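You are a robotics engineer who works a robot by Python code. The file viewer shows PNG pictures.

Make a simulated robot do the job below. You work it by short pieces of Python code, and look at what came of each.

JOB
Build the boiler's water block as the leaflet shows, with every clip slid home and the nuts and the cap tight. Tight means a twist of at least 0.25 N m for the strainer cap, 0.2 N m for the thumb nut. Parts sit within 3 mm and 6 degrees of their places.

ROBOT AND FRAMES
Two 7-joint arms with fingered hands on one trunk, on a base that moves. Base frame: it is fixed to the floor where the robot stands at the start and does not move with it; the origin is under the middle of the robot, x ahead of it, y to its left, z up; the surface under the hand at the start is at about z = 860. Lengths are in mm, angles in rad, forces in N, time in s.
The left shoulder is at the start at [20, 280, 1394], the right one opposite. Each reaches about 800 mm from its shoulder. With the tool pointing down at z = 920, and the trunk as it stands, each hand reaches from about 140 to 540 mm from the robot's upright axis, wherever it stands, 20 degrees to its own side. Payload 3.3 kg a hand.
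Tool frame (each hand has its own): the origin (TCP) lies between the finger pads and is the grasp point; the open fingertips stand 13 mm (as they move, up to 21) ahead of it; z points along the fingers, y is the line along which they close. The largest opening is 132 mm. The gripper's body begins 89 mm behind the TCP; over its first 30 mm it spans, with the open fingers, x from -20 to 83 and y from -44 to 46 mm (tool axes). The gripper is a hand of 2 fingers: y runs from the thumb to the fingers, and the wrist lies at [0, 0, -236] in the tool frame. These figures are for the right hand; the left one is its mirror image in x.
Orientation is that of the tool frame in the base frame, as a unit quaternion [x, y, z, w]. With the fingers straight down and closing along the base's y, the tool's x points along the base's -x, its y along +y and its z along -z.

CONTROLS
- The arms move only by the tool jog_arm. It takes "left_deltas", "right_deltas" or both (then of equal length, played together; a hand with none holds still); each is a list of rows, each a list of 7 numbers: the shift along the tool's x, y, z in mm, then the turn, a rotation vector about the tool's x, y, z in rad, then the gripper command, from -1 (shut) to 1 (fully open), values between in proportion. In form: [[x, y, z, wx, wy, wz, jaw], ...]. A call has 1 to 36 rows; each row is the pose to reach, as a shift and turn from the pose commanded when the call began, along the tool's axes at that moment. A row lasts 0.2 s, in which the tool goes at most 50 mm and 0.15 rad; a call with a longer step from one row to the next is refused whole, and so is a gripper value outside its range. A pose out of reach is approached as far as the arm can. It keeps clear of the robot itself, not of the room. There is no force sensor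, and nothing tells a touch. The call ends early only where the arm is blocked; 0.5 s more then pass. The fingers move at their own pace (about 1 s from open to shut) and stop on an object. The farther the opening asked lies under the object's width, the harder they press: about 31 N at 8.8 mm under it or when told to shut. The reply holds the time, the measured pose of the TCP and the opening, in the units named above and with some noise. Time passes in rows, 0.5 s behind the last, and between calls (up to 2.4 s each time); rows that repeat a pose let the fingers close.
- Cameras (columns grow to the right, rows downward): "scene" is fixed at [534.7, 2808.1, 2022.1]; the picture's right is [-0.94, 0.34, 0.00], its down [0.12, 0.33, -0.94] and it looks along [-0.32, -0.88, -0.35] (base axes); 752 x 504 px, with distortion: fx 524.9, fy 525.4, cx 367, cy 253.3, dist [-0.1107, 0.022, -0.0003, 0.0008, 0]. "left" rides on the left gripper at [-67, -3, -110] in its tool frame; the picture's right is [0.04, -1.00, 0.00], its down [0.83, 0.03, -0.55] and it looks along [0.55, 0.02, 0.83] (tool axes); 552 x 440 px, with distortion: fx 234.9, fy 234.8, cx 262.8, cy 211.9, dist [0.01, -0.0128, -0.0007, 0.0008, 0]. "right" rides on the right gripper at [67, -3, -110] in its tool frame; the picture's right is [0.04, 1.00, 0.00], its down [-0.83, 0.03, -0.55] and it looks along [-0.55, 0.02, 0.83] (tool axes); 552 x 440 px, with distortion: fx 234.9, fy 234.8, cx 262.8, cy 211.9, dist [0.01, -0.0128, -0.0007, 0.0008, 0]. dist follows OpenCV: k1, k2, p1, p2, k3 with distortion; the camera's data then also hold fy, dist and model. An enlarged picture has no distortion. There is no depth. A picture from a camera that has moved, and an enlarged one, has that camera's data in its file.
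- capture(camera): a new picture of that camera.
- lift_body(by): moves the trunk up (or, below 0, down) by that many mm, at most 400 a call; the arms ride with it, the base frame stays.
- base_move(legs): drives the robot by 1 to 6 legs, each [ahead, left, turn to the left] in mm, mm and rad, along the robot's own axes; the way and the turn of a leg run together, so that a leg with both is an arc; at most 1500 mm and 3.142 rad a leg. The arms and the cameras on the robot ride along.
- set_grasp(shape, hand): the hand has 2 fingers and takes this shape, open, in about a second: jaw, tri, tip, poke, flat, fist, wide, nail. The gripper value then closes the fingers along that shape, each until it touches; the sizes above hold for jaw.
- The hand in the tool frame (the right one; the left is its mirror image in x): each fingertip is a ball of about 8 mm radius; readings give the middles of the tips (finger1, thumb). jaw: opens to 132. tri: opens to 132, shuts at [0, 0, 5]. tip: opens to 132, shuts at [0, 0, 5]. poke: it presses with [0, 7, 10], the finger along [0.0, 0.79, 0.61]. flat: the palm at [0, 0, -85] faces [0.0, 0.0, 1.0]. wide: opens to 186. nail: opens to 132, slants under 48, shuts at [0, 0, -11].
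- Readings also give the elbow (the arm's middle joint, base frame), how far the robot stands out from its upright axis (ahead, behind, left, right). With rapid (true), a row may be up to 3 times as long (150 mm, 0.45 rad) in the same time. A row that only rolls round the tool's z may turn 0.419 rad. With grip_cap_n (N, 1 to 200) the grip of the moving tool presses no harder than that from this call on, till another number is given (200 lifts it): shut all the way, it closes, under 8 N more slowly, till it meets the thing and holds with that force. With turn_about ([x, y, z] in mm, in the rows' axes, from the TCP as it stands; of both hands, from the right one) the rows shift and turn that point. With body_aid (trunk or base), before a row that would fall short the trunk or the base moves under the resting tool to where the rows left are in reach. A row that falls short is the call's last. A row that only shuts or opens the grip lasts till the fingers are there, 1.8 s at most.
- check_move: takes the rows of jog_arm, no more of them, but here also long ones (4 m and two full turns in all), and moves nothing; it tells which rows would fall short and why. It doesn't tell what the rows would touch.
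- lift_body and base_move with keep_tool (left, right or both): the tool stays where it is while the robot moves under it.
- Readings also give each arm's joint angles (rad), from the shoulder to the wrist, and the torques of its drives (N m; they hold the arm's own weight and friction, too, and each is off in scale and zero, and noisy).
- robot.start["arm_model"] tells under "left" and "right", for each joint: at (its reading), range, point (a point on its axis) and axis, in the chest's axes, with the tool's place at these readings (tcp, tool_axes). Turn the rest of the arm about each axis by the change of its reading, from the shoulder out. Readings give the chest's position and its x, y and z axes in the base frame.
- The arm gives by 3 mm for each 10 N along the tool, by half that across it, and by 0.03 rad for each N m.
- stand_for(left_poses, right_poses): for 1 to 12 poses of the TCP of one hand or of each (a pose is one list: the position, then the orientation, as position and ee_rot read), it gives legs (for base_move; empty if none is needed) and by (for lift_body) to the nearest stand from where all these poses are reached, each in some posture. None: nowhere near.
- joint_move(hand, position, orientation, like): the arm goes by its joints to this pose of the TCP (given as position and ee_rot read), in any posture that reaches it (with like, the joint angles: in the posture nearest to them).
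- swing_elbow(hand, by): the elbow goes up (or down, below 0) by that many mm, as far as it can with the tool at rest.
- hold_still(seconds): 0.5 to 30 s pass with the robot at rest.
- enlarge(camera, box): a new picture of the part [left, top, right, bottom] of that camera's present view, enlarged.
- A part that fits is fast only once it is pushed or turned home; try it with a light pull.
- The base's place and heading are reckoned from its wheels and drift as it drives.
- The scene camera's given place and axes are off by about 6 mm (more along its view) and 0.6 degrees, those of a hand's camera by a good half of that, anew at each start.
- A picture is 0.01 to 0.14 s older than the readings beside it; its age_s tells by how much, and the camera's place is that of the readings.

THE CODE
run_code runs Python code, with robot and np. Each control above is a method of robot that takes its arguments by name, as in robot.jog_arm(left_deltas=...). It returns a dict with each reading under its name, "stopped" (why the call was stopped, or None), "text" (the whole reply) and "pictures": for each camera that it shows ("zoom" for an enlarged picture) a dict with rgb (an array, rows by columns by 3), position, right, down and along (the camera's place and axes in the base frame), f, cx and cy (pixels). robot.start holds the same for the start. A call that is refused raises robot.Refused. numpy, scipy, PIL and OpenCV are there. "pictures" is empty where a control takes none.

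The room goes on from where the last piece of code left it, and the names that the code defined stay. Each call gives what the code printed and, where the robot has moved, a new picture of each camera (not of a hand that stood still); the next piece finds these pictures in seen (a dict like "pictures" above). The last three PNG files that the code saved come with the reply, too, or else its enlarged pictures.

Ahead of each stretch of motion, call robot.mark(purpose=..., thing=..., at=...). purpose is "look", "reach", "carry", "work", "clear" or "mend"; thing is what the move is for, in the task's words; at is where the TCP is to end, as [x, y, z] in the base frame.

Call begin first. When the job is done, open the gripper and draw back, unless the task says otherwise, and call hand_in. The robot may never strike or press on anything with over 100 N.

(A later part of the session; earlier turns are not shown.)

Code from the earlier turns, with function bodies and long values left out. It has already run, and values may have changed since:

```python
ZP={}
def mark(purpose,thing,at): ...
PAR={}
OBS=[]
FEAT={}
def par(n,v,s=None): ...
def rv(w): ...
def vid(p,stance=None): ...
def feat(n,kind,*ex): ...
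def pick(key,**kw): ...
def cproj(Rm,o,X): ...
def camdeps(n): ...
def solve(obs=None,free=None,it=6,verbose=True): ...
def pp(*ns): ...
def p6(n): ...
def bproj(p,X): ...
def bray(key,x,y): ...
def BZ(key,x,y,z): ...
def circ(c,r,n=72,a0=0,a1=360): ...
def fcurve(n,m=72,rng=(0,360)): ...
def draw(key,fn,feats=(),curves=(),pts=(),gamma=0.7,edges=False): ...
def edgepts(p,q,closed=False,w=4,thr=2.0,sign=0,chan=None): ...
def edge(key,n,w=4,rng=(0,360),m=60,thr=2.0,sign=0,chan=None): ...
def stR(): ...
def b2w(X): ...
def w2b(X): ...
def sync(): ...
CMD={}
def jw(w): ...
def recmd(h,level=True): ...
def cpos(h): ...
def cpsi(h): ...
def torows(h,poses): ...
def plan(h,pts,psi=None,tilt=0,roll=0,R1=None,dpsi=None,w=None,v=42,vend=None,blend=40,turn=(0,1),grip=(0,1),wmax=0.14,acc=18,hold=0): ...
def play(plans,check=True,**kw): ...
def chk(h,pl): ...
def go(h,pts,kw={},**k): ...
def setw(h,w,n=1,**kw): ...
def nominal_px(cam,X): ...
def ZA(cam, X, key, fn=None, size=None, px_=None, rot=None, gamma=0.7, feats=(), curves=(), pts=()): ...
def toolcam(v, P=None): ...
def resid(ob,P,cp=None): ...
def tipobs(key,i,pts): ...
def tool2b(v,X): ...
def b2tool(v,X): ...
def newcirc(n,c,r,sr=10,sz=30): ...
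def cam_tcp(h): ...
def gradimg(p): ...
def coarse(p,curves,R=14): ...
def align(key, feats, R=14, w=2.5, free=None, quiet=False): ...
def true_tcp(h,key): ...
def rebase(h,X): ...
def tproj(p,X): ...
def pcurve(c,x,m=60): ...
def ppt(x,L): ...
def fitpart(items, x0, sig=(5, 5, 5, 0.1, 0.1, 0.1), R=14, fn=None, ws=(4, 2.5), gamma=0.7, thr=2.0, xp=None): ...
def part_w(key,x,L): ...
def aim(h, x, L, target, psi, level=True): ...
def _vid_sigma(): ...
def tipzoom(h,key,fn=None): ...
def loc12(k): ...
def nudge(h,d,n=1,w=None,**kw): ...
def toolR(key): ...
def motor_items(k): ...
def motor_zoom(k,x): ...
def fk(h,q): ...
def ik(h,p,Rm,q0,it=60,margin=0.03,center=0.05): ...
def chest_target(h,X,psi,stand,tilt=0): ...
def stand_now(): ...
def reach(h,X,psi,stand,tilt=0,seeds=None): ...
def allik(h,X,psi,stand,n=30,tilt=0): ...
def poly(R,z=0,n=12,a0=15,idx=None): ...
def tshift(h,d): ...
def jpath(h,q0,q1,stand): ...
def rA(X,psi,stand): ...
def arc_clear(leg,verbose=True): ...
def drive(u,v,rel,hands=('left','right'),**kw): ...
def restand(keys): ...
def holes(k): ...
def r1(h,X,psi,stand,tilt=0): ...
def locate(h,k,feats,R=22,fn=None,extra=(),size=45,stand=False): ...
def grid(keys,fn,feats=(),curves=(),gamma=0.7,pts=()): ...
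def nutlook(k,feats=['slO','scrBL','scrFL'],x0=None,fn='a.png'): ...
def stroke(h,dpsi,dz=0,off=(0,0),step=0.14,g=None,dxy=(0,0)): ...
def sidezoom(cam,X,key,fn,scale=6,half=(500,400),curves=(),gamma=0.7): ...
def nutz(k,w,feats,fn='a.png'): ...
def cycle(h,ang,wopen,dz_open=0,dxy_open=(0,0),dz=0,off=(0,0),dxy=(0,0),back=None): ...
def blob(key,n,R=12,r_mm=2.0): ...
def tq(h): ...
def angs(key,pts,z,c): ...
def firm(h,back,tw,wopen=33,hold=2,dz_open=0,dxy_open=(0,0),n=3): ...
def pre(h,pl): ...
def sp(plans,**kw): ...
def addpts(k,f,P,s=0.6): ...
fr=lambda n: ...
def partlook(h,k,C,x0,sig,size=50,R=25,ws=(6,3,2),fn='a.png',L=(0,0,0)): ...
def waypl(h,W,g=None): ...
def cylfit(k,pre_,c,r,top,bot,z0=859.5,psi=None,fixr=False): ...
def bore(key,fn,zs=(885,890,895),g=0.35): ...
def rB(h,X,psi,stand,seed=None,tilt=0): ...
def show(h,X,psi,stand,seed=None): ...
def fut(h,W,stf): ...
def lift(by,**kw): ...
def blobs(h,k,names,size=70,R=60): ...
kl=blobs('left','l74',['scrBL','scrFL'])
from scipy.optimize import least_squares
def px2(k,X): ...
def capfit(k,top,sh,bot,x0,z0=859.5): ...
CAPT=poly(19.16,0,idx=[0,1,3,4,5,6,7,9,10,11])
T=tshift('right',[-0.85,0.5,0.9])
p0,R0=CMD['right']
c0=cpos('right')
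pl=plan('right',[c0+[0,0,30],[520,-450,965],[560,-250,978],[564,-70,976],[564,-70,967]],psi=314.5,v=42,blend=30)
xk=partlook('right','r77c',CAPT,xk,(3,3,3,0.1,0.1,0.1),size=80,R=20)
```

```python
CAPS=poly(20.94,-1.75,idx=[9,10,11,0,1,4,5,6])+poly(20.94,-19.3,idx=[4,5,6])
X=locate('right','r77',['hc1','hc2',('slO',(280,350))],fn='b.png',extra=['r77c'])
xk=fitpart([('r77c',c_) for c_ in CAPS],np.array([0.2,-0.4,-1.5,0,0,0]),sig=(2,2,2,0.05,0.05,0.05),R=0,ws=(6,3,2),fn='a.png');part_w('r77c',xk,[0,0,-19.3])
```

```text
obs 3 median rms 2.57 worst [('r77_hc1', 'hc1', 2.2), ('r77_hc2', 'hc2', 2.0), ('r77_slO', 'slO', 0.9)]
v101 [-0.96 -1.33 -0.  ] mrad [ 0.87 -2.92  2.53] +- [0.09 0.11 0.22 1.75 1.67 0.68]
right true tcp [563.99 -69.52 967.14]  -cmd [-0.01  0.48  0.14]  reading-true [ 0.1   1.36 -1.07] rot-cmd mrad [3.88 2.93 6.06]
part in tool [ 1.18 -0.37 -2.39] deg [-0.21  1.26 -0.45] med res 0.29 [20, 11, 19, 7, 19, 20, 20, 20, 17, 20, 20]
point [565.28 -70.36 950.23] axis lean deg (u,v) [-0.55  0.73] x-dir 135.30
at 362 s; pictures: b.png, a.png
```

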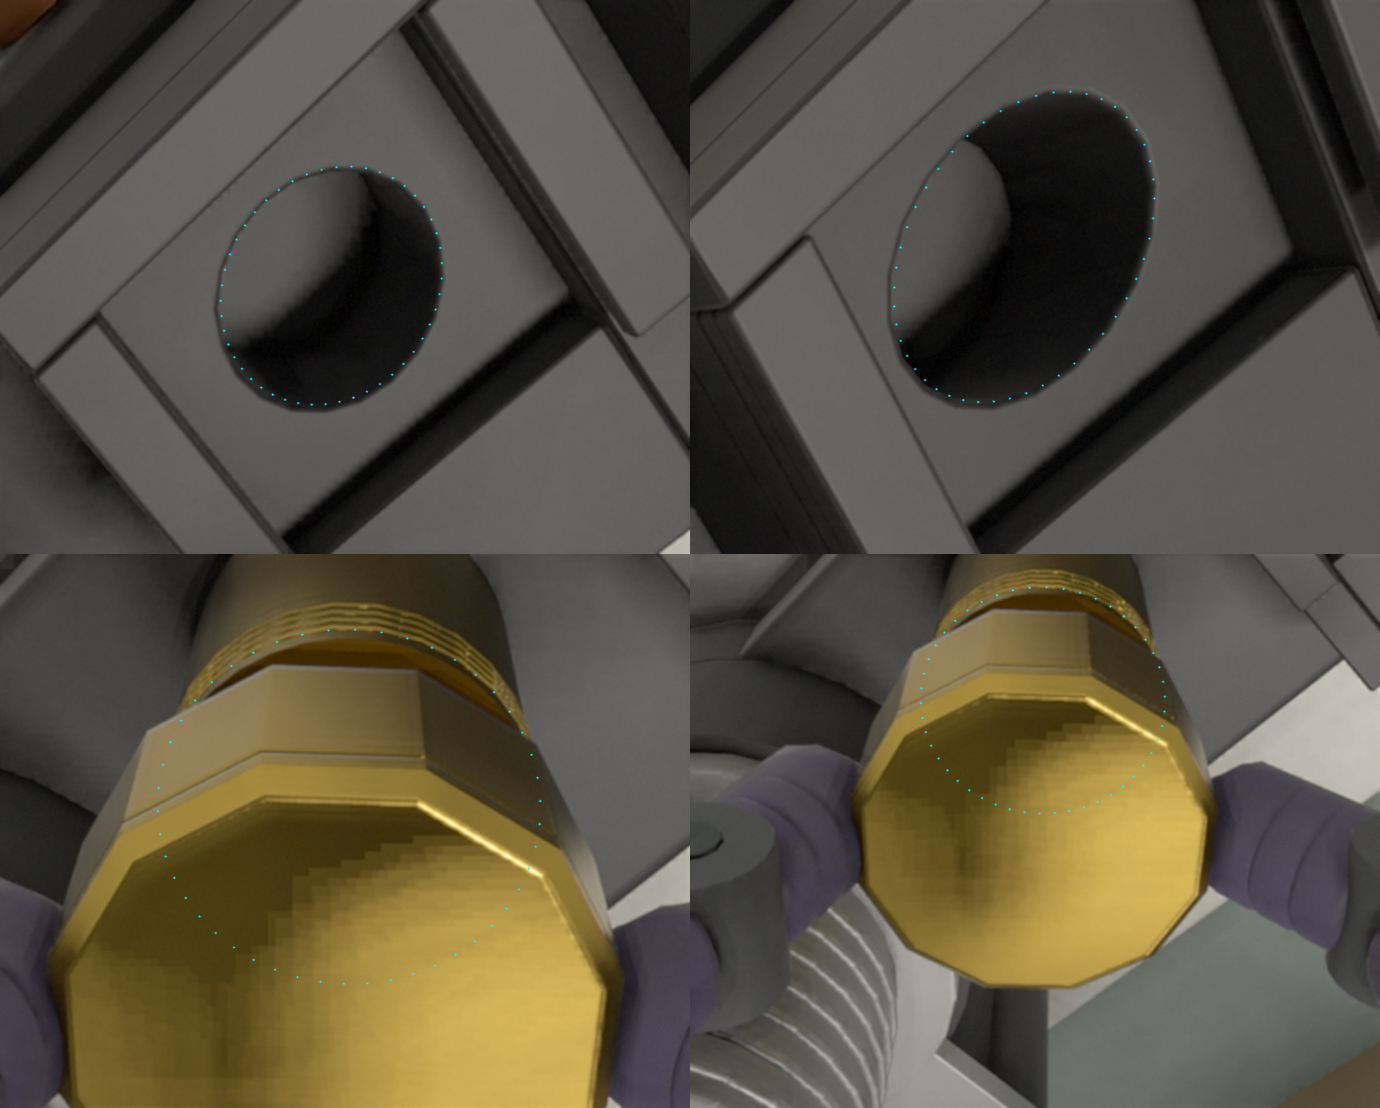

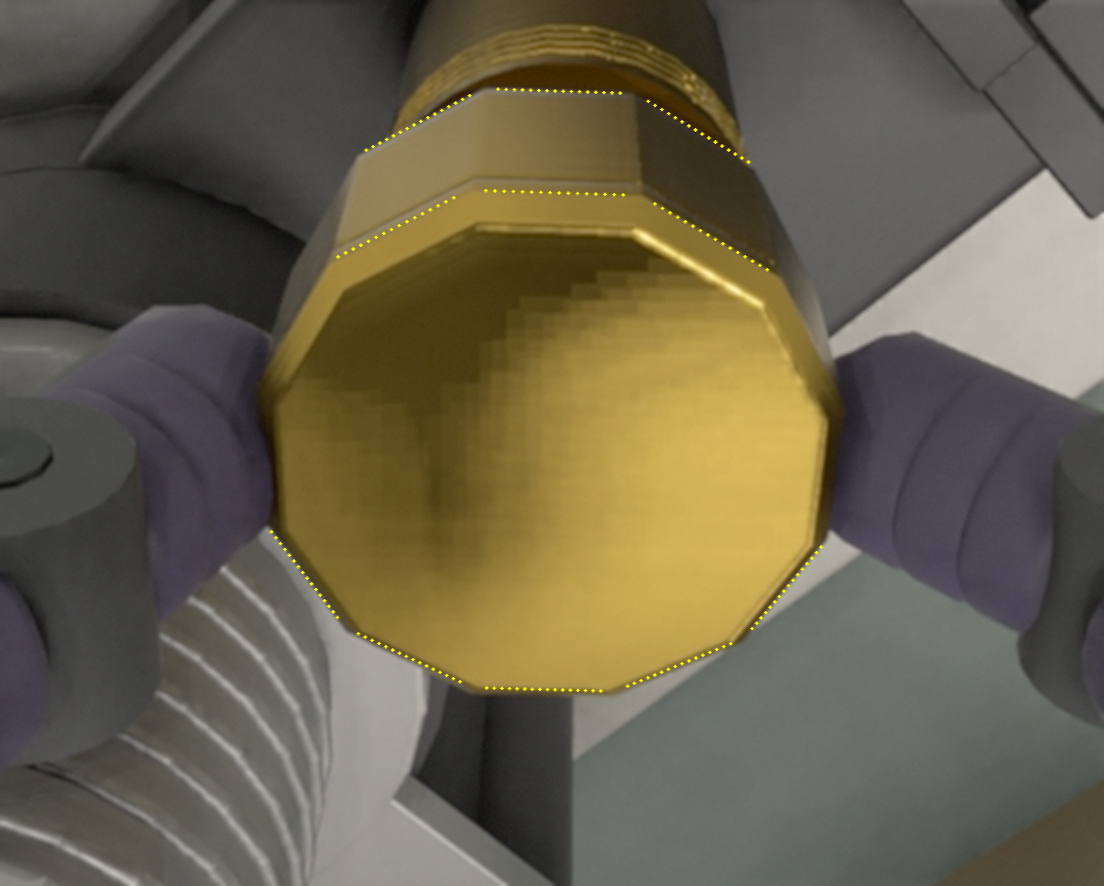

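```python
def tray(k,x,y):
    v=vid(ZP[k]);o,d=bray(k,x,y);a=b2tool(v,o)[0];return a,b2tool(v,o+d)[0]-a
def tz(k,x,y,z): o,d=tray(k,x,y);return o+d*(z-o[2])/d[2]
def tolocal(x,P):
    O=ppt(x,[0,0,0]);B=np.array([ppt(x,e)-O for e in np.eye(3)]);return (np.atleast_2d(P)-O)@B.T
def pnp(k,L,P,x0,sig,s=1.5,fn=None,quiet=False):
    v=vid(ZP[k]);L=np.array(L,float);P=np.array(P,float);x0=np.array(x0,float)
    f=lambda x:np.r_[((px2(k,tool2b(v,np.array([ppt(x,l) for l in L])))-P)/s).ravel(),(x-x0)/np.array(sig)]
    r=least_squares(f,x0,loss='soft_l1');x=r.x;C=np.linalg.inv(r.jac.T@r.jac)
    if not quiet: print('pnp',x[:3].round(2),np.degrees(x[3:]).round(2),'rms px',(np.sqrt((r.fun[:-6]**2).mean())*s).round(2),'sd',np.sqrt(np.diag(C))[:3].round(2),np.degrees(np.sqrt(np.diag(C))[3:]).round(2))
    if fn: draw(k,fn,pts=list(tool2b(v,np.array([ppt(x,l) for l in L]))))
    return x
x76=np.array([0.02,-0.6,-0.57,0.003,0.0014,-0.0014])
A=[((466,222),0),((644,226),0),((782,306),0),((316,295),0),((473,65),19.3),((641,70),19.3),((780,155),19.3),((331,141),19.3),((460,738),1.75),((613,741),1.75),((748,687),1.75),((325,667),1.75)]
LC=tolocal(x76,[tz('r76c',*p_,-0.57+z) for p_,z in A]);print(np.c_[LC,np.hypot(LC[:,0],LC[:,1])].round(2))
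xk=pnp('r77c',LC,[(478,228),(635,232),(760,303),(342,292),(485,89),(636,93),(753,167),(358,157),(474,693),(613,695),(740,644),(352,630)],[0,-0.4,-1.5,0,0,0],(3,3,3,.1,.1,.1),fn='a.png')
print(FEAT['hc1'],FEAT['slO'])
draw('r77_slO','b.png',feats=['slO'])
```

```text
[[-18.39  -4.85  -0.04  19.02]
 [-18.52   5.3   -0.01  19.27]
 [-13.8   13.63   0.02  19.39]
 [-13.49 -13.57  -0.06  19.13]
 [-20.7   -5.32 -19.35  21.38]
 [-20.78   5.48 -19.31  21.49]
 [-15.37  14.93 -19.28  21.43]
 [-15.23 -14.61 -19.37  21.1 ]
 [ 20.34  -5.23  -1.74  21.  ]
 [ 20.21   5.24  -1.71  20.88]
 [ 15.27  14.11  -1.69  20.79]
 [ 14.66 -14.24  -1.77  20.43]]
pnp [ 0.73 -0.37 -1.73] [-0.26 -0.18 -0.54] rms px 2.29 sd [0.12 0.05 0.24] [0.29 0.23 0.16]
('circ', [<code object <module> at 0x7f86b6b29960, file "f", line 1>, <code object <module> at 0x7f86b6b41450, file "f", line 1>, <code object <module> at 0x7f86b6b29a30, file "f", line 1>, <code object <module> at 0x7f86b6b29b00, file "f", line 1>], ['floorZ', 'hR', 'p1V', 'pU', 'pitch']) ('circ', [<code object <module> at 0x7f86b6b292e0, file "f", line 1>, <code object <module> at 0x7f86b6b293b0, file "f", line 1>, <code object <module> at 0x7f86b6b29480, file "f", line 1>, <code object <module> at 0x7f86b6b29550, file "f", line 1>], ['slR', 'slV', 'slZ'])
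at 362 s; pictures: a.png, b.png
```

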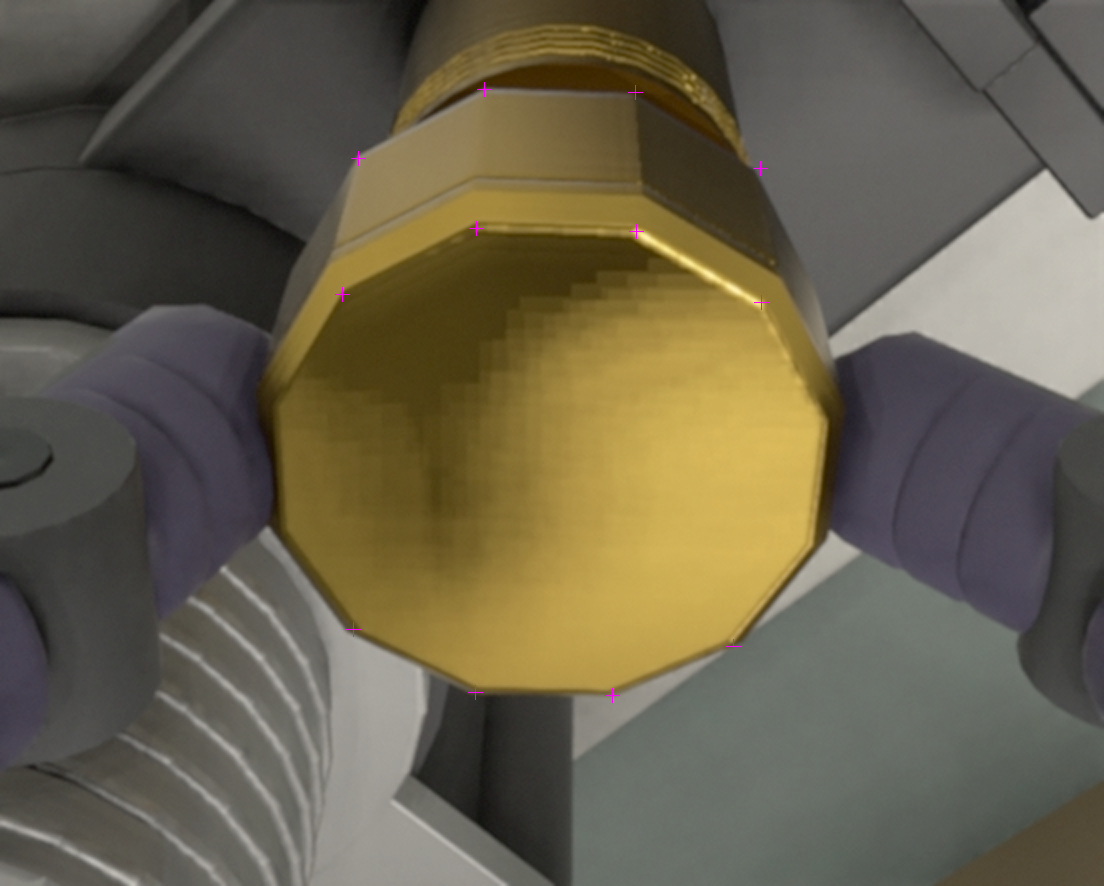

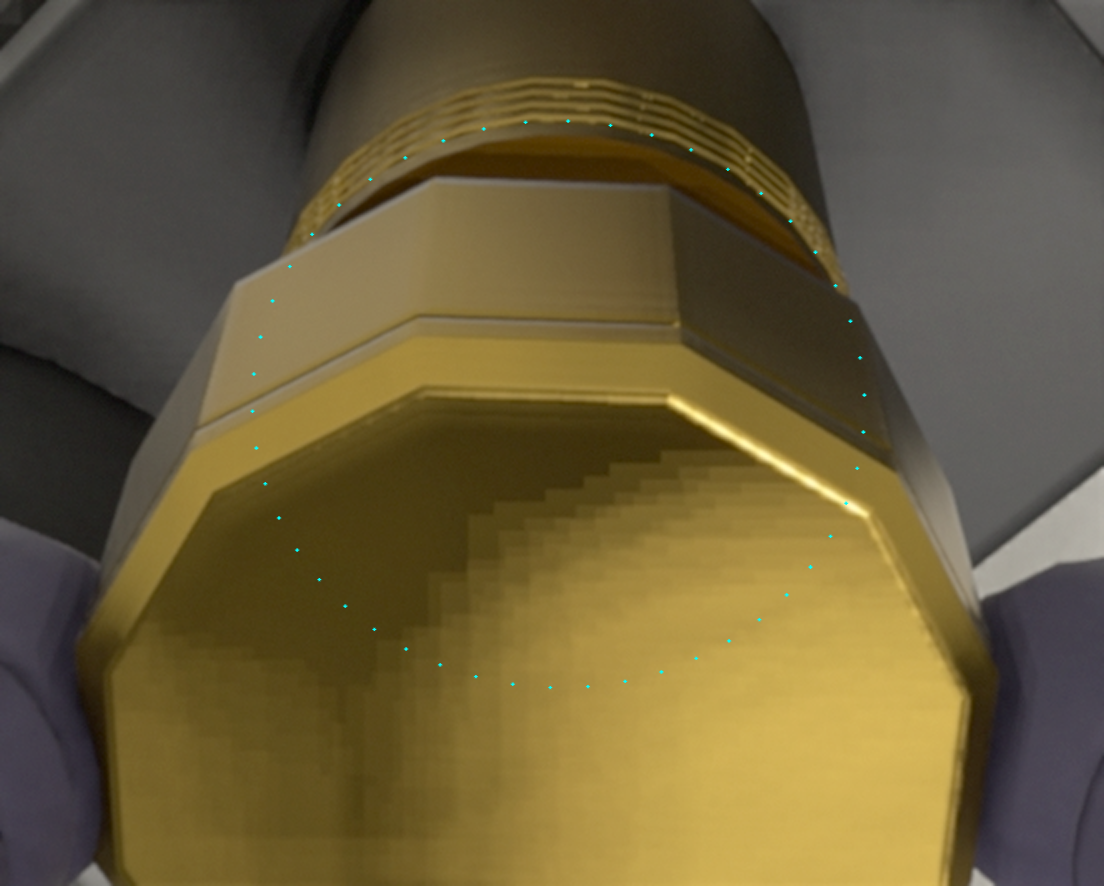

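```python
par('hR2',9.7,0.5)
for i in range(4): feat('hb%d'%(i+1),'circ','pU','p1V-%d*pitch'%i,'floorZ','hR2')
def redo(k,f_old,f_new,sign):
    OBS[:]=[o for o in OBS if not(o['key']==k and o['f'] in(f_old,f_new))];edge(k,f_new,w=4,sign=sign)
for sg in (1,-1):
    redo('r77_hc1','hc1','hb1',sg);o=[o for o in OBS if o['key']=='r77_hc1'][0];p=ZP['r77_hc1']
    o_,_=bray('r77_hc1',0,0);print(sg,len(o['xy']))
    draw('r77_hc1','a.png' if sg==1 else 'b.png',feats=['hb1'],edges=True)
```

```text
1 45
-1 11
at 362 s; pictures: a.png, b.png
```

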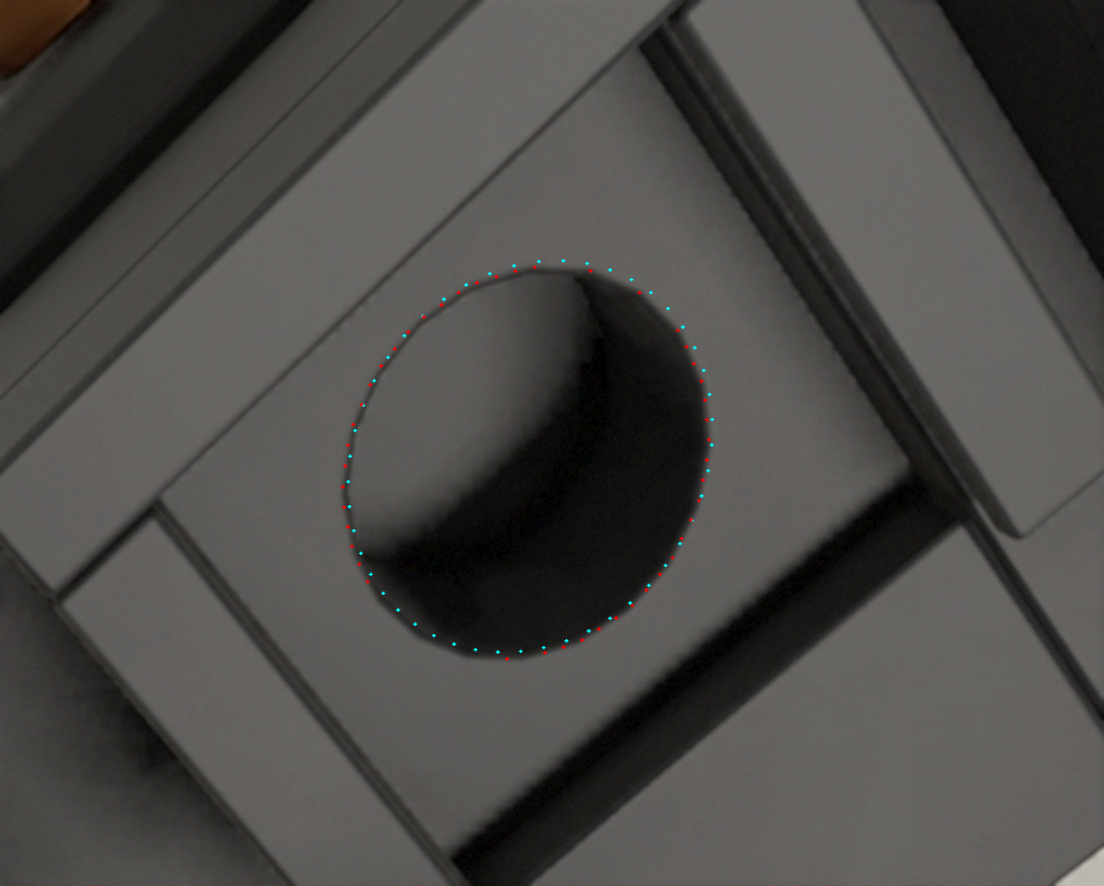

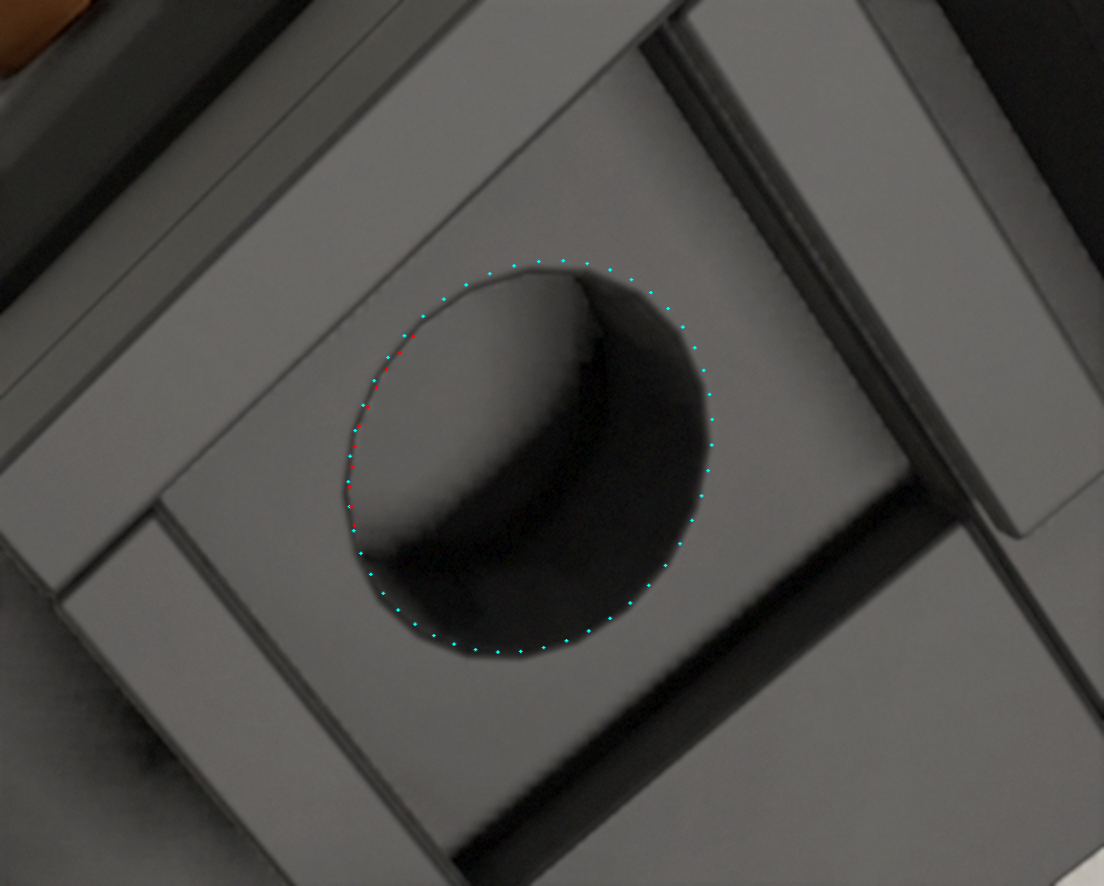

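```python
OBS[:]=[o for o in OBS if o['key']!='r77_slO']
addpts('r77_slO','slO',[(565,136),(480,146),(400,181),(650,149),(730,186),(795,240)],s=1.0)
bad={vid(ZP[k]) for k in ('l32_slO','l38_slO','l36_slO','l40_slO','l43_slO','l57_scrFL','l70_slO')}
OBS[:]=[o for o in OBS if o['v'] not in bad]
ks=[(o['key'],o['f']) for o in OBS if o['f'] in('hc1','hc2') and o['key'][1:3].isdigit() and int(o['key'][1:3])>=64]
names=['pU','p1V','pitch','floorZ','hR','hR2','slV','slZ','slR'];print([(n,round(PAR[n],2)) for n in names])
for it in range(2):
    for k,f in ks: redo(k,f,'hb'+f[2],1)
    solve()
print([(n,round(PAR[n],2)) for n in names])
X=true_tcp('right','r77_hc1');part_w('r77c',xk,[0,0,-19])
grid(['r77_hc1','r77_hc2','r77_slO','l73_hc1'],'a.png',feats=['hb1','hb2','slO'])
```

```text
[('pU', np.float64(563.9)), ('p1V', np.float64(-126.04)), ('pitch', np.float64(53.91)), ('floorZ', np.float64(909.65)), ('hR', np.float64(9.43)), ('hR2', 9.7), ('slV', np.float64(-70.02)), ('slZ', np.float64(929.58)), ('slR', np.float64(17.04))]
obs 426 median rms 0.55 worst [('l9d', 'scrFL', 2.7), ('r14h', 'mhFc', 2.2), ('l9b', 'postB', 2.0), ('r1c', 'mtc', 1.8), ('r77_hc2', 'hb2', 1.7)]
obs 426 median rms 0.55 worst [('l9d', 'scrFL', 2.7), ('r14h', 'mhFc', 2.2), ('l9b', 'postB', 2.0), ('r1c', 'mtc', 1.8), ('l1a', 'pcB', 1.7)]
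[('pU', np.float64(563.94)), ('p1V', np.float64(-126.12)), ('pitch', np.float64(53.87)), ('floorZ', np.float64(910.07)), ('hR', np.float64(9.44)), ('hR2', np.float64(9.7)), ('slV', np.float64(-69.99)), ('slZ', np.float64(929.94)), ('slR', np.float64(16.98))]
right true tcp [564.92 -69.46 967.24]  -cmd [0.92 1.39 0.12]  reading-true [-0.83  0.45 -1.05] rot-cmd mrad [1.96 4.81 1.79]
point [565.5  -69.68 949.97] axis lean deg (u,v) [ 0.61 -0.12] x-dir 135.07
at 362 s; pictures: a.png
```

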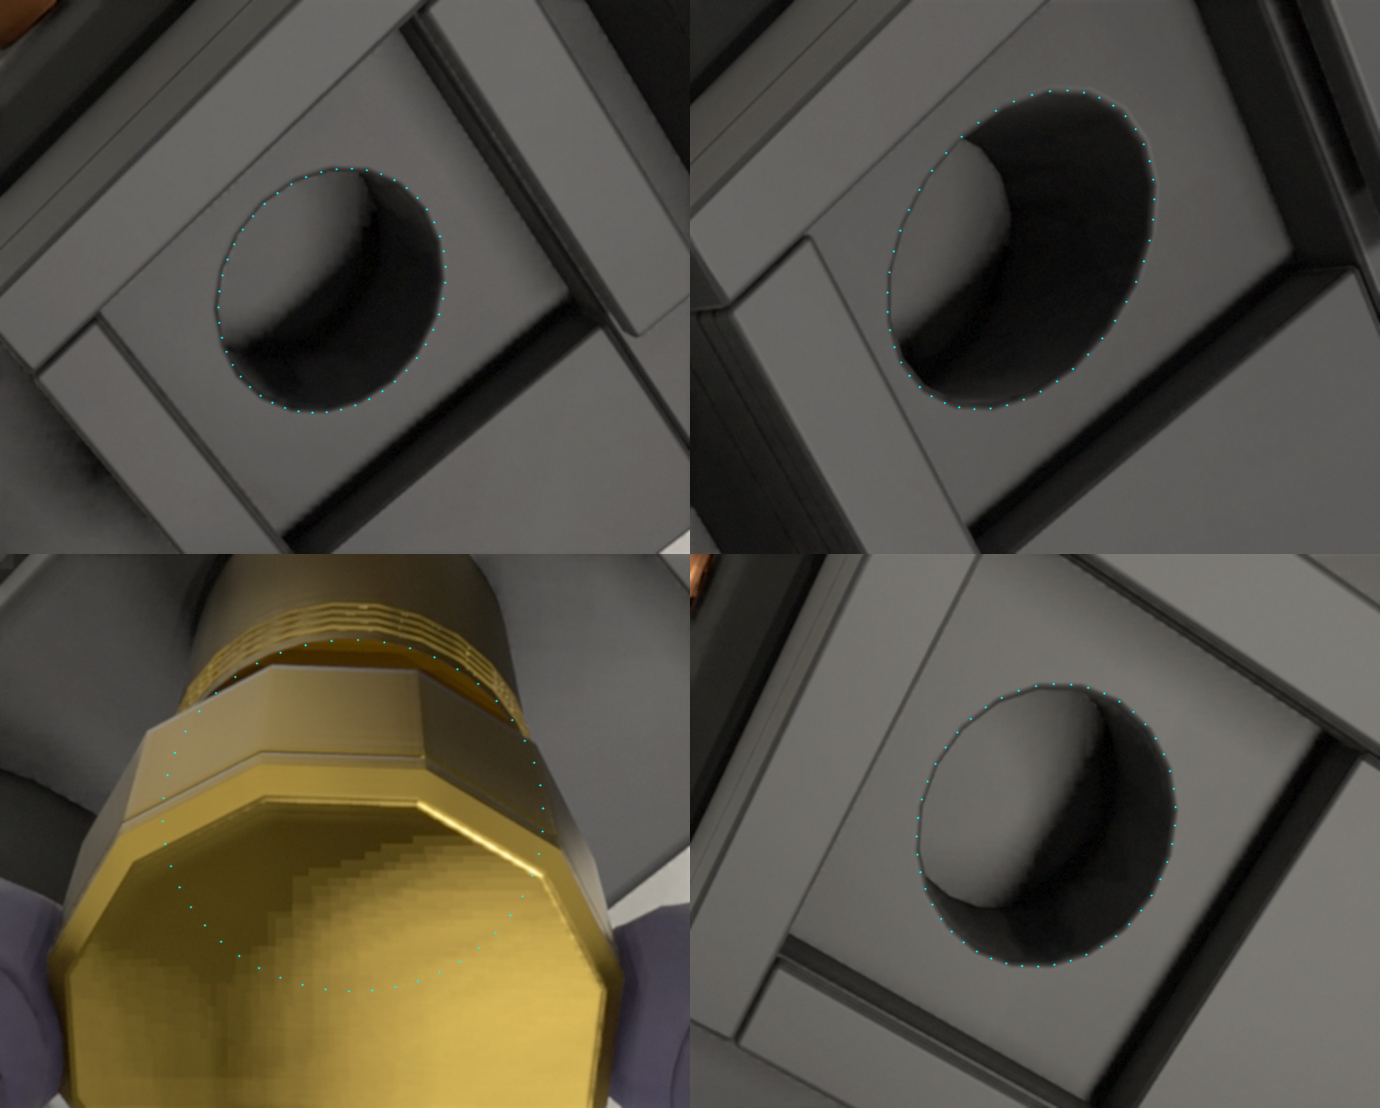

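```python
sync();_edge0=edge
def edge(key,n,w=4,rng=(0,360),m=60,thr=2.0,sign=0,chan=None):
    return _edge0(key,n,w=w,rng=rng,m=m,thr=thr,sign=1 if n.startswith('hb') else sign,chan=chan)
X=true_tcp('right','r77_hc1');rebase('right',X);rebase('left',true_tcp('left',kl[0]))
T=X+np.array([-1.4,-0.35,-18.0])
r=sp({'right':plan('right',[T+[0,0,8],T],psi=314.5,v=8)},grip_cap_n=12)
X=locate('right','r78',['hb1','hb2'])
ZA('right',[564,-70,941],'r78c',size=80,rot=False)
v=vid(ZP['r78c']);draw('r78c','a.png',pts=list(tool2b(v,np.array([ppt(xk,l) for l in LC]))),feats=['slO']);part_w('r78c',xk,[0,0,-19])
```

```text
right true tcp [564.92 -69.46 967.24]  -cmd [0.92 1.39 0.12]  reading-true [-0.83  0.45 -1.05] rot-cmd mrad [1.96 4.81 1.79]
left true tcp [ 584.71  192.89 1025.59]  -cmd [-0.66  0.3  -0.22]  reading-true [ 1.24  0.41 -1.04] rot-cmd mrad [-2.63  7.27  9.45]
right uvz [561.95 -71.36 947.69] psi 314.72 lean(mrad) [-5.29  3.46] w 36.2 tips [[-0.1, 24.5, 4.8], [-0.4, -26.4, 3.5]]
   q [1.628, -0.178, -1.962, 1.592, -1.168, 0.047, -0.59] tau [11.67, 0.17, 3.9, -0.33, -0.11, 0.0, 0.01] elbow [ 559. -263. 1334.] chest z 1327.8 t 363.0
   meas-cmd [-1.57 -1.55 -1.55] rot mrad [3.47 5.28 3.86] rows 4
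obs 2 median rms 1.41 worst [('r78_hb2', 'hb2', 1.0), ('r78_hb1', 'hb1', 0.8)]
v102 [-0.35 -0.52  0.7 ] mrad [-0.18 -0.17  1.55] +- [0.1  0.08 0.21 1.63 1.88 0.73]
right true tcp [561.6  -70.66 949.7 ]  -cmd [-1.93 -0.85  0.46]  reading-true [ 0.35 -0.7  -2.01] rot-cmd mrad [0.5  3.4  4.69]
point [562.2  -70.91 932.43] axis lean deg (u,v) [ 0.53 -0.03] x-dir 135.30
at 363 s; pictures: scene, right, a.png
```

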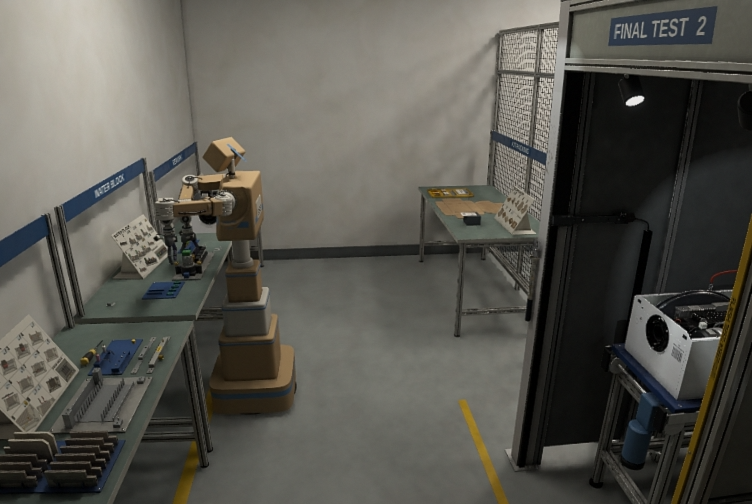

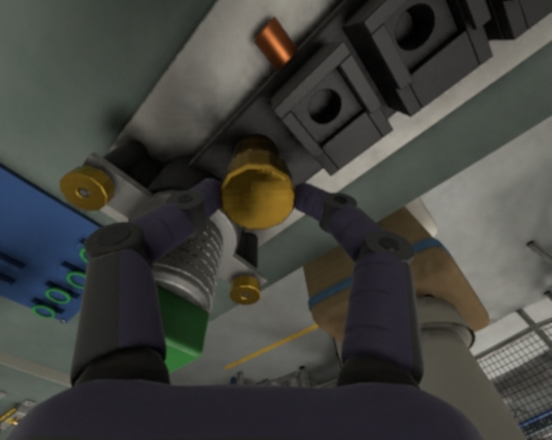

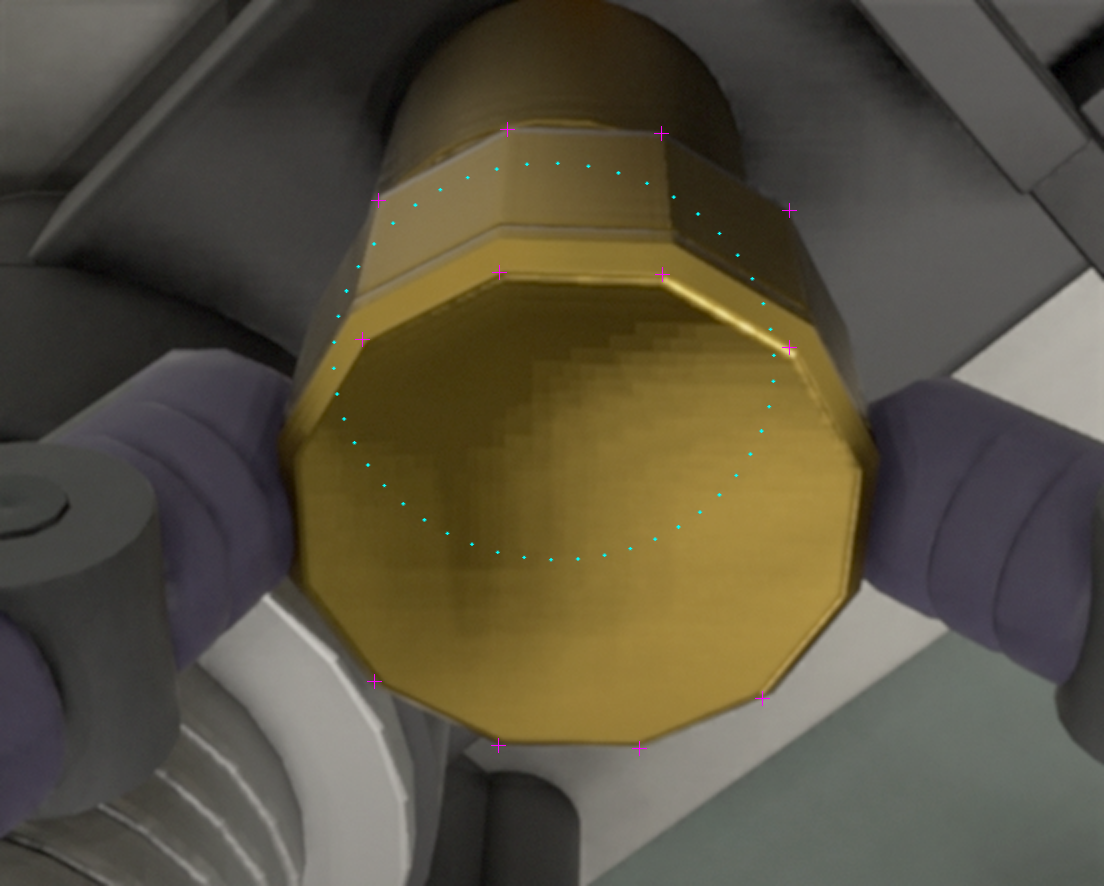

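```python
rebase('right',X)
r=nudge('right',[1.4,0.7,-1.3],1)
X=locate('right','r79',['hb1','hb2'])
ZA('right',[564,-70,941],'r79c',size=80,rot=False)
v=vid(ZP['r79c']);draw('r79c','a.png',pts=list(tool2b(v,np.array([ppt(xk,l) for l in LC]))),feats=['slO'],curves=[circ([564,-70,890],17,60)]);part_w('r79c',xk,[0,0,-19])
```

```text
right uvz [562.97 -70.55 946.79] psi 314.72 lean(mrad) [-3.87  1.02] w 36.2 tips [[-0.1, 24.5, 4.8], [-0.4, -26.4, 3.5]]
   q [1.623, -0.18, -1.967, 1.583, -1.164, 0.044, -0.599] tau [11.76, 0.09, 3.7, 0.06, -0.11, 0.15, -0.04] elbow [ 559. -254. 1331.] chest z 1327.7 t 363.4
   meas-cmd [-0.03 -0.59 -1.61] rot mrad [1.03 3.86 3.86] rows 1
obs 2 median rms 1.52 worst [('r79_hb2', 'hb2', 0.9), ('r79_hb1', 'hb1', 0.8)]
v103 [-1.4  -0.89  0.59] mrad [ 0.52 -0.27  3.14] +- [0.1  0.08 0.21 1.61 1.87 0.74]
right true tcp [562.93 -70.3  946.9 ]  -cmd [-0.07 -0.34 -1.5 ]  reading-true [ 0.04 -0.25 -0.11] rot-cmd mrad [-0.9   3.63  4.43]
point [563.53 -70.57 929.63] axis lean deg (u,v) [0.55 0.05] x-dir 135.29
at 363 s; pictures: scene, a.png
```

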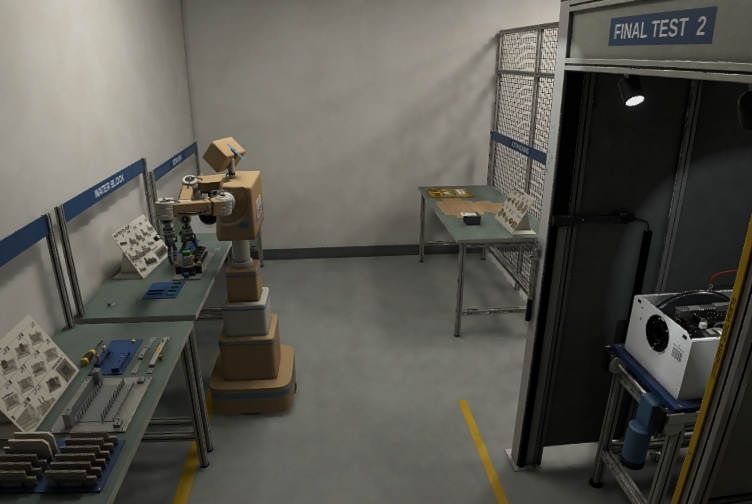

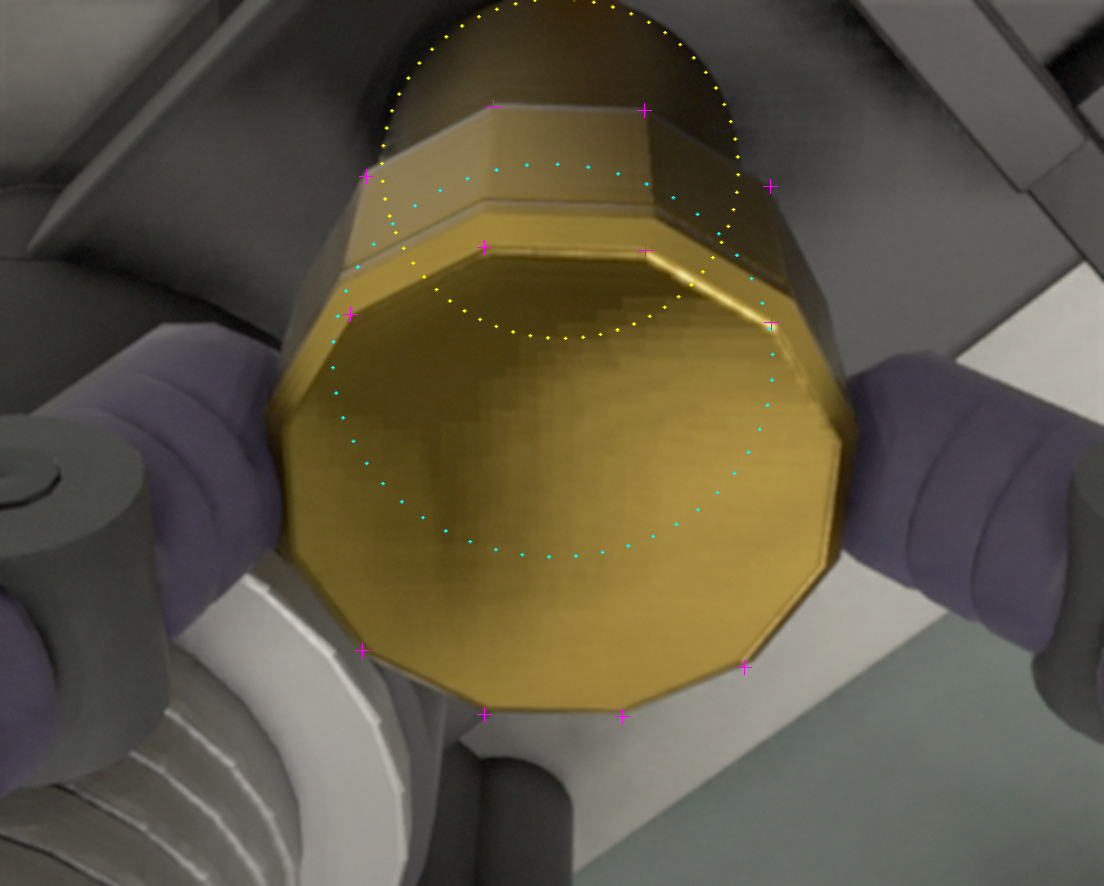

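```python
rebase('right',X);R0=CMD['right'][1];b=X+np.array([0.4,0.45,0])
r=sp({'right':[(b2w(b+[0,0,dz]),R0,-1) for dz in(-1,-3,-5)]},grip_cap_n=12)
def caplook(k,feats=('hb1','hb2'),z=938):
    X=locate('right',k,list(feats));ZA('right',[564,-70,z],k+'c',size=80,rot=False)
    v=vid(ZP[k+'c']);draw(k+'c','a.png',pts=list(tool2b(v,np.array([ppt(xk,l) for l in LC]))),curves=[circ([564,-70,890],17,60)]);part_w(k+'c',xk,[0,0,-19]);return X
X=caplook('r80')
```

```text
right uvz [563.6  -69.12 943.59] psi 314.72 lean(mrad) [-3.87  1.02] w 36.2 tips [[-0.1, 24.5, 4.8], [-0.4, -26.4, 3.5]]
   q [1.618, -0.183, -1.972, 1.574, -1.161, 0.042, -0.602] tau [10.4, -0.67, 3.69, 0.51, 0.06, 0.37, -0.04] elbow [ 558. -258. 1332.] chest z 1327.8 t 364.2
   meas-cmd [0.28 0.73 1.69] rot mrad [1.03 3.86 3.86] rows 3
obs 2 median rms 1.49 worst [('r80_hb2', 'hb2', 1.2), ('r80_hb1', 'hb1', 0.6)]
v104 [-1.08 -0.61  0.12] mrad [ 0.05 -0.12  2.06] +- [0.09 0.07 0.21 1.6  1.87 0.74]
right true tcp [563.49 -69.94 944.5 ]  -cmd [ 0.16 -0.08  2.6 ]  reading-true [ 0.12  0.81 -0.91] rot-cmd mrad [1.05 2.98 3.88]
point [564.1  -70.17 927.23] axis lean deg (u,v) [ 0.51 -0.06] x-dir 135.26
at 364 s; pictures: scene, a.png
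```

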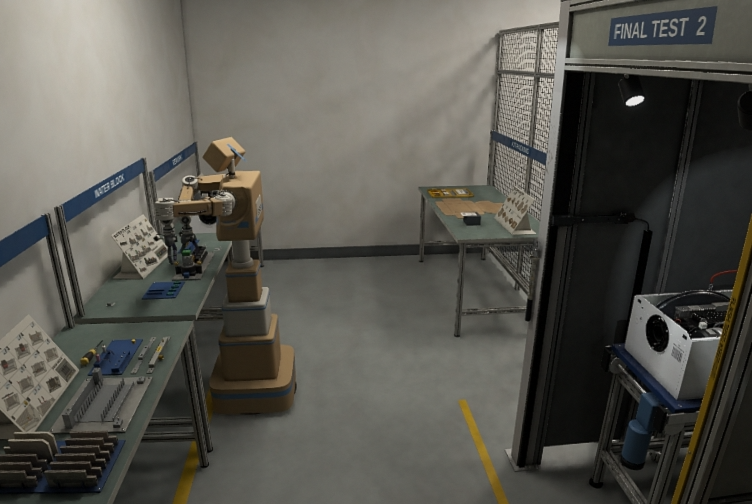

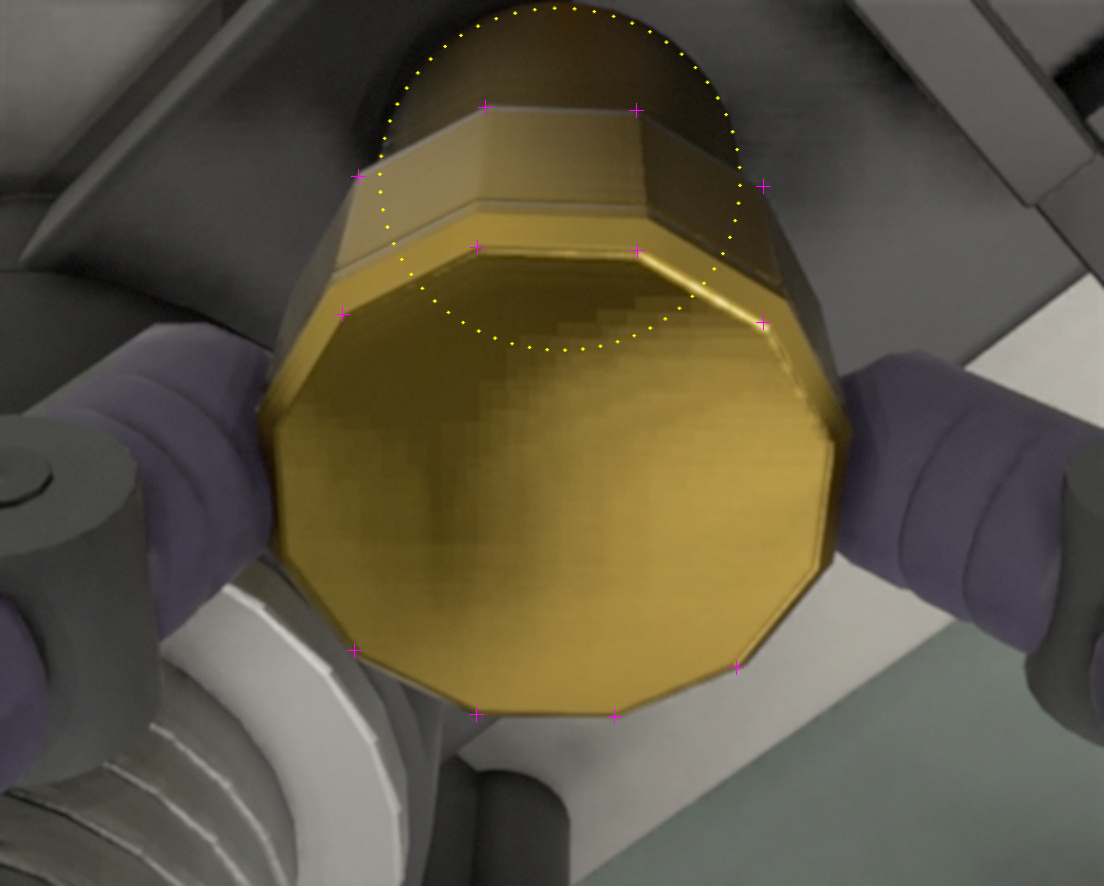

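```python
mark('work','strainer cap',[564,-70,942])
r=sp({'right':stroke('right',-90,0.0,off=(0.7,-0.37))},grip_cap_n=12)
print('tau7',tq('right'))
r_=robot.capture(camera='right')
ZA('right',[564,-70,938],'r81c',size=80,rot=False)
v=vid(ZP['r81c']);draw('r81c','a.png',pts=list(tool2b(v,np.array([ppt(xk,l) for l in LC]))),curves=[circ([564,-70,890],17,60)])
```

```text
right uvz [565.45 -68.29 943.89] psi 224.46 lean(mrad) [-3.46 -2.01] w 36.5 tips [[-0.1, 24.5, 4.8], [-0.4, -26.4, 3.5]]
   q [1.538, -0.168, -1.883, 1.529, -1.265, -0.024, 0.915] tau [11.06, -1.36, 4.27, 0.58, 0.42, 0.55, 0.01] elbow [ 558. -259. 1310.] chest z 1330.9 t 367.2
   meas-cmd [1.12 1.05 1.99] rot mrad [-2.01  3.46 -0.76] rows 13
tau7 0.01
at 367 s; pictures: scene, right, a.png
```

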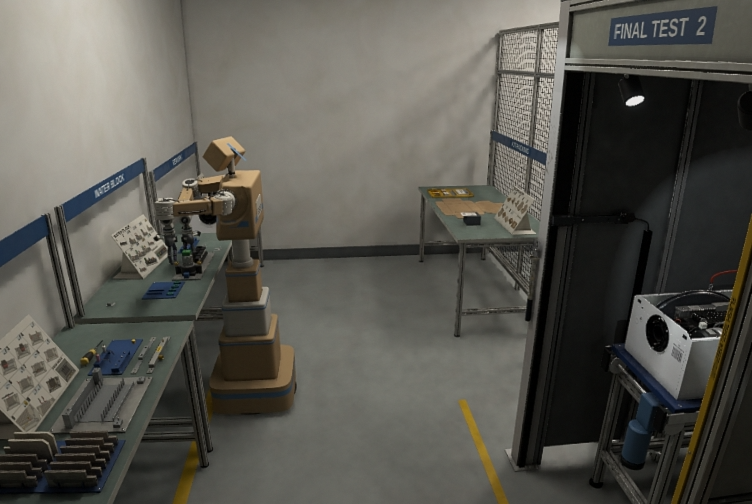

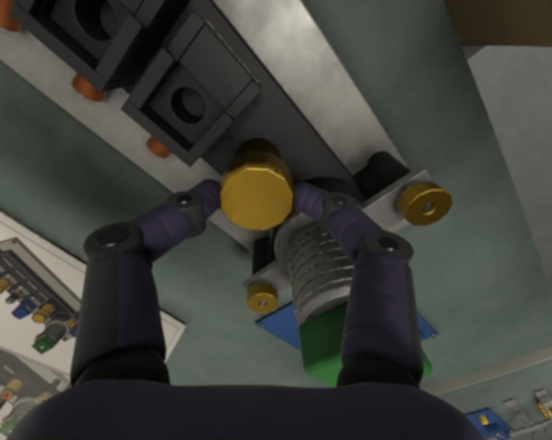

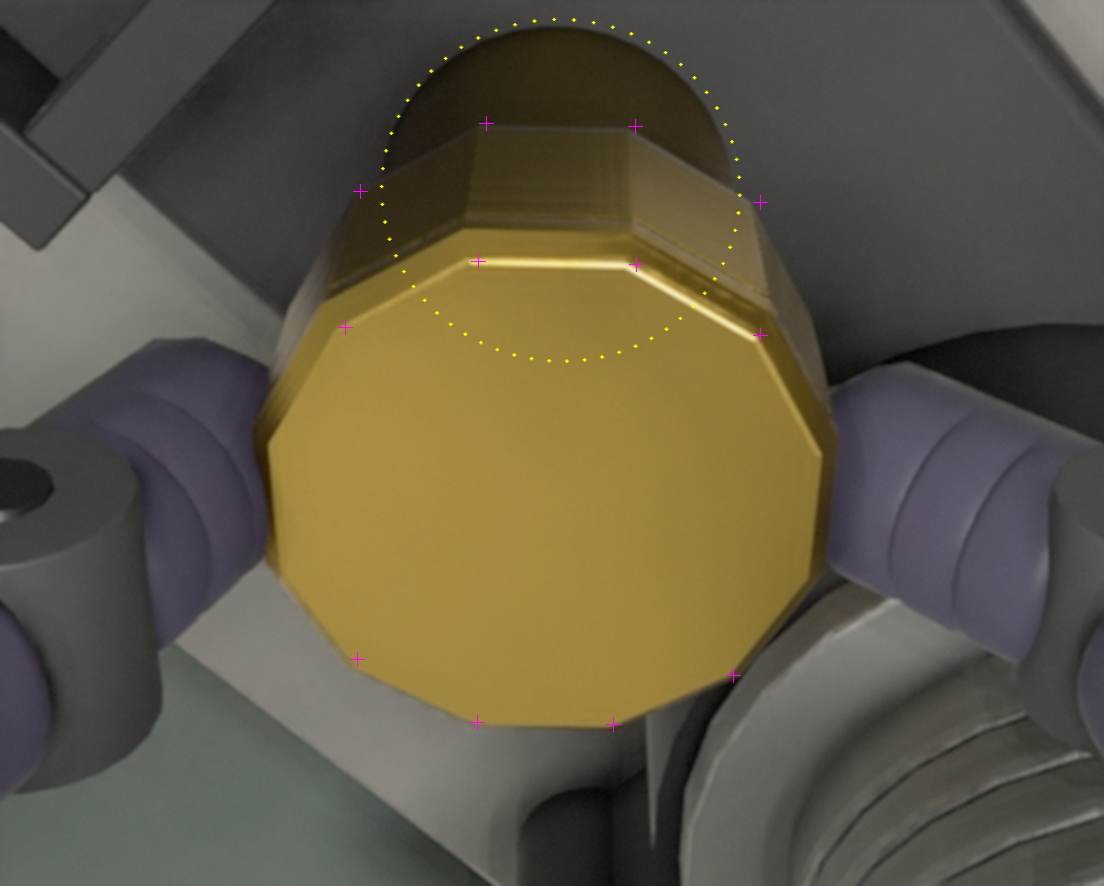

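```python
CAPT2=poly(19.16,0,idx=[0,1,2,3,7,8,9,10,11])+poly(20.94,-1.75,idx=[4,5,6])+poly(20.94,-18.6,idx=[4,5,6])
def capz(k,x0,fn='a.png',feats=('hb1','hb2'),sig=(0.15,0.15)):
    X=locate('right',k,list(feats));ZA('right',[564,-70,x0],k+'c',size=80,rot=False);v=vid(ZP[k+'c'])
    xx=np.r_[b2tool(v,[564,-70,x0])[0],0,0,0]
    x=fitpart([(k+'c',c_) for c_ in CAPS],xx,sig=(1,1,2,0.01,0.01,0.1),R=0,ws=(7,3,2),fn=fn);part_w(k+'c',x,[0,0,0]);return X,x
X,xk2=capz('r81',945.5)
```

```text
obs 2 median rms 2.1 worst [('r81_hb2', 'hb2', 1.5), ('r81_hb1', 'hb1', 1.5)]
v105 [-1.16 -0.42  0.31] mrad [ 0.03 -1.38  2.84] +- [0.11 0.05 0.21 1.63 1.87 0.81]
right true tcp [564.14 -69.32 943.68]  -cmd [-0.19  0.01  1.78]  reading-true [1.31 1.03 0.21] rot-cmd mrad [-3.69  3.47 -0.33]
part in tool [ 1.3  -0.63 -3.4 ] deg [-0.37  1.7  -1.03] med res 0.34 [20, 20, 20, 20, 16, 20, 20, 20, 20, 20, 18]
point [563.66 -70.68 947.09] axis lean deg (u,v) [1.69 1.09] x-dir 45.52
at 367 s; pictures: a.png
```

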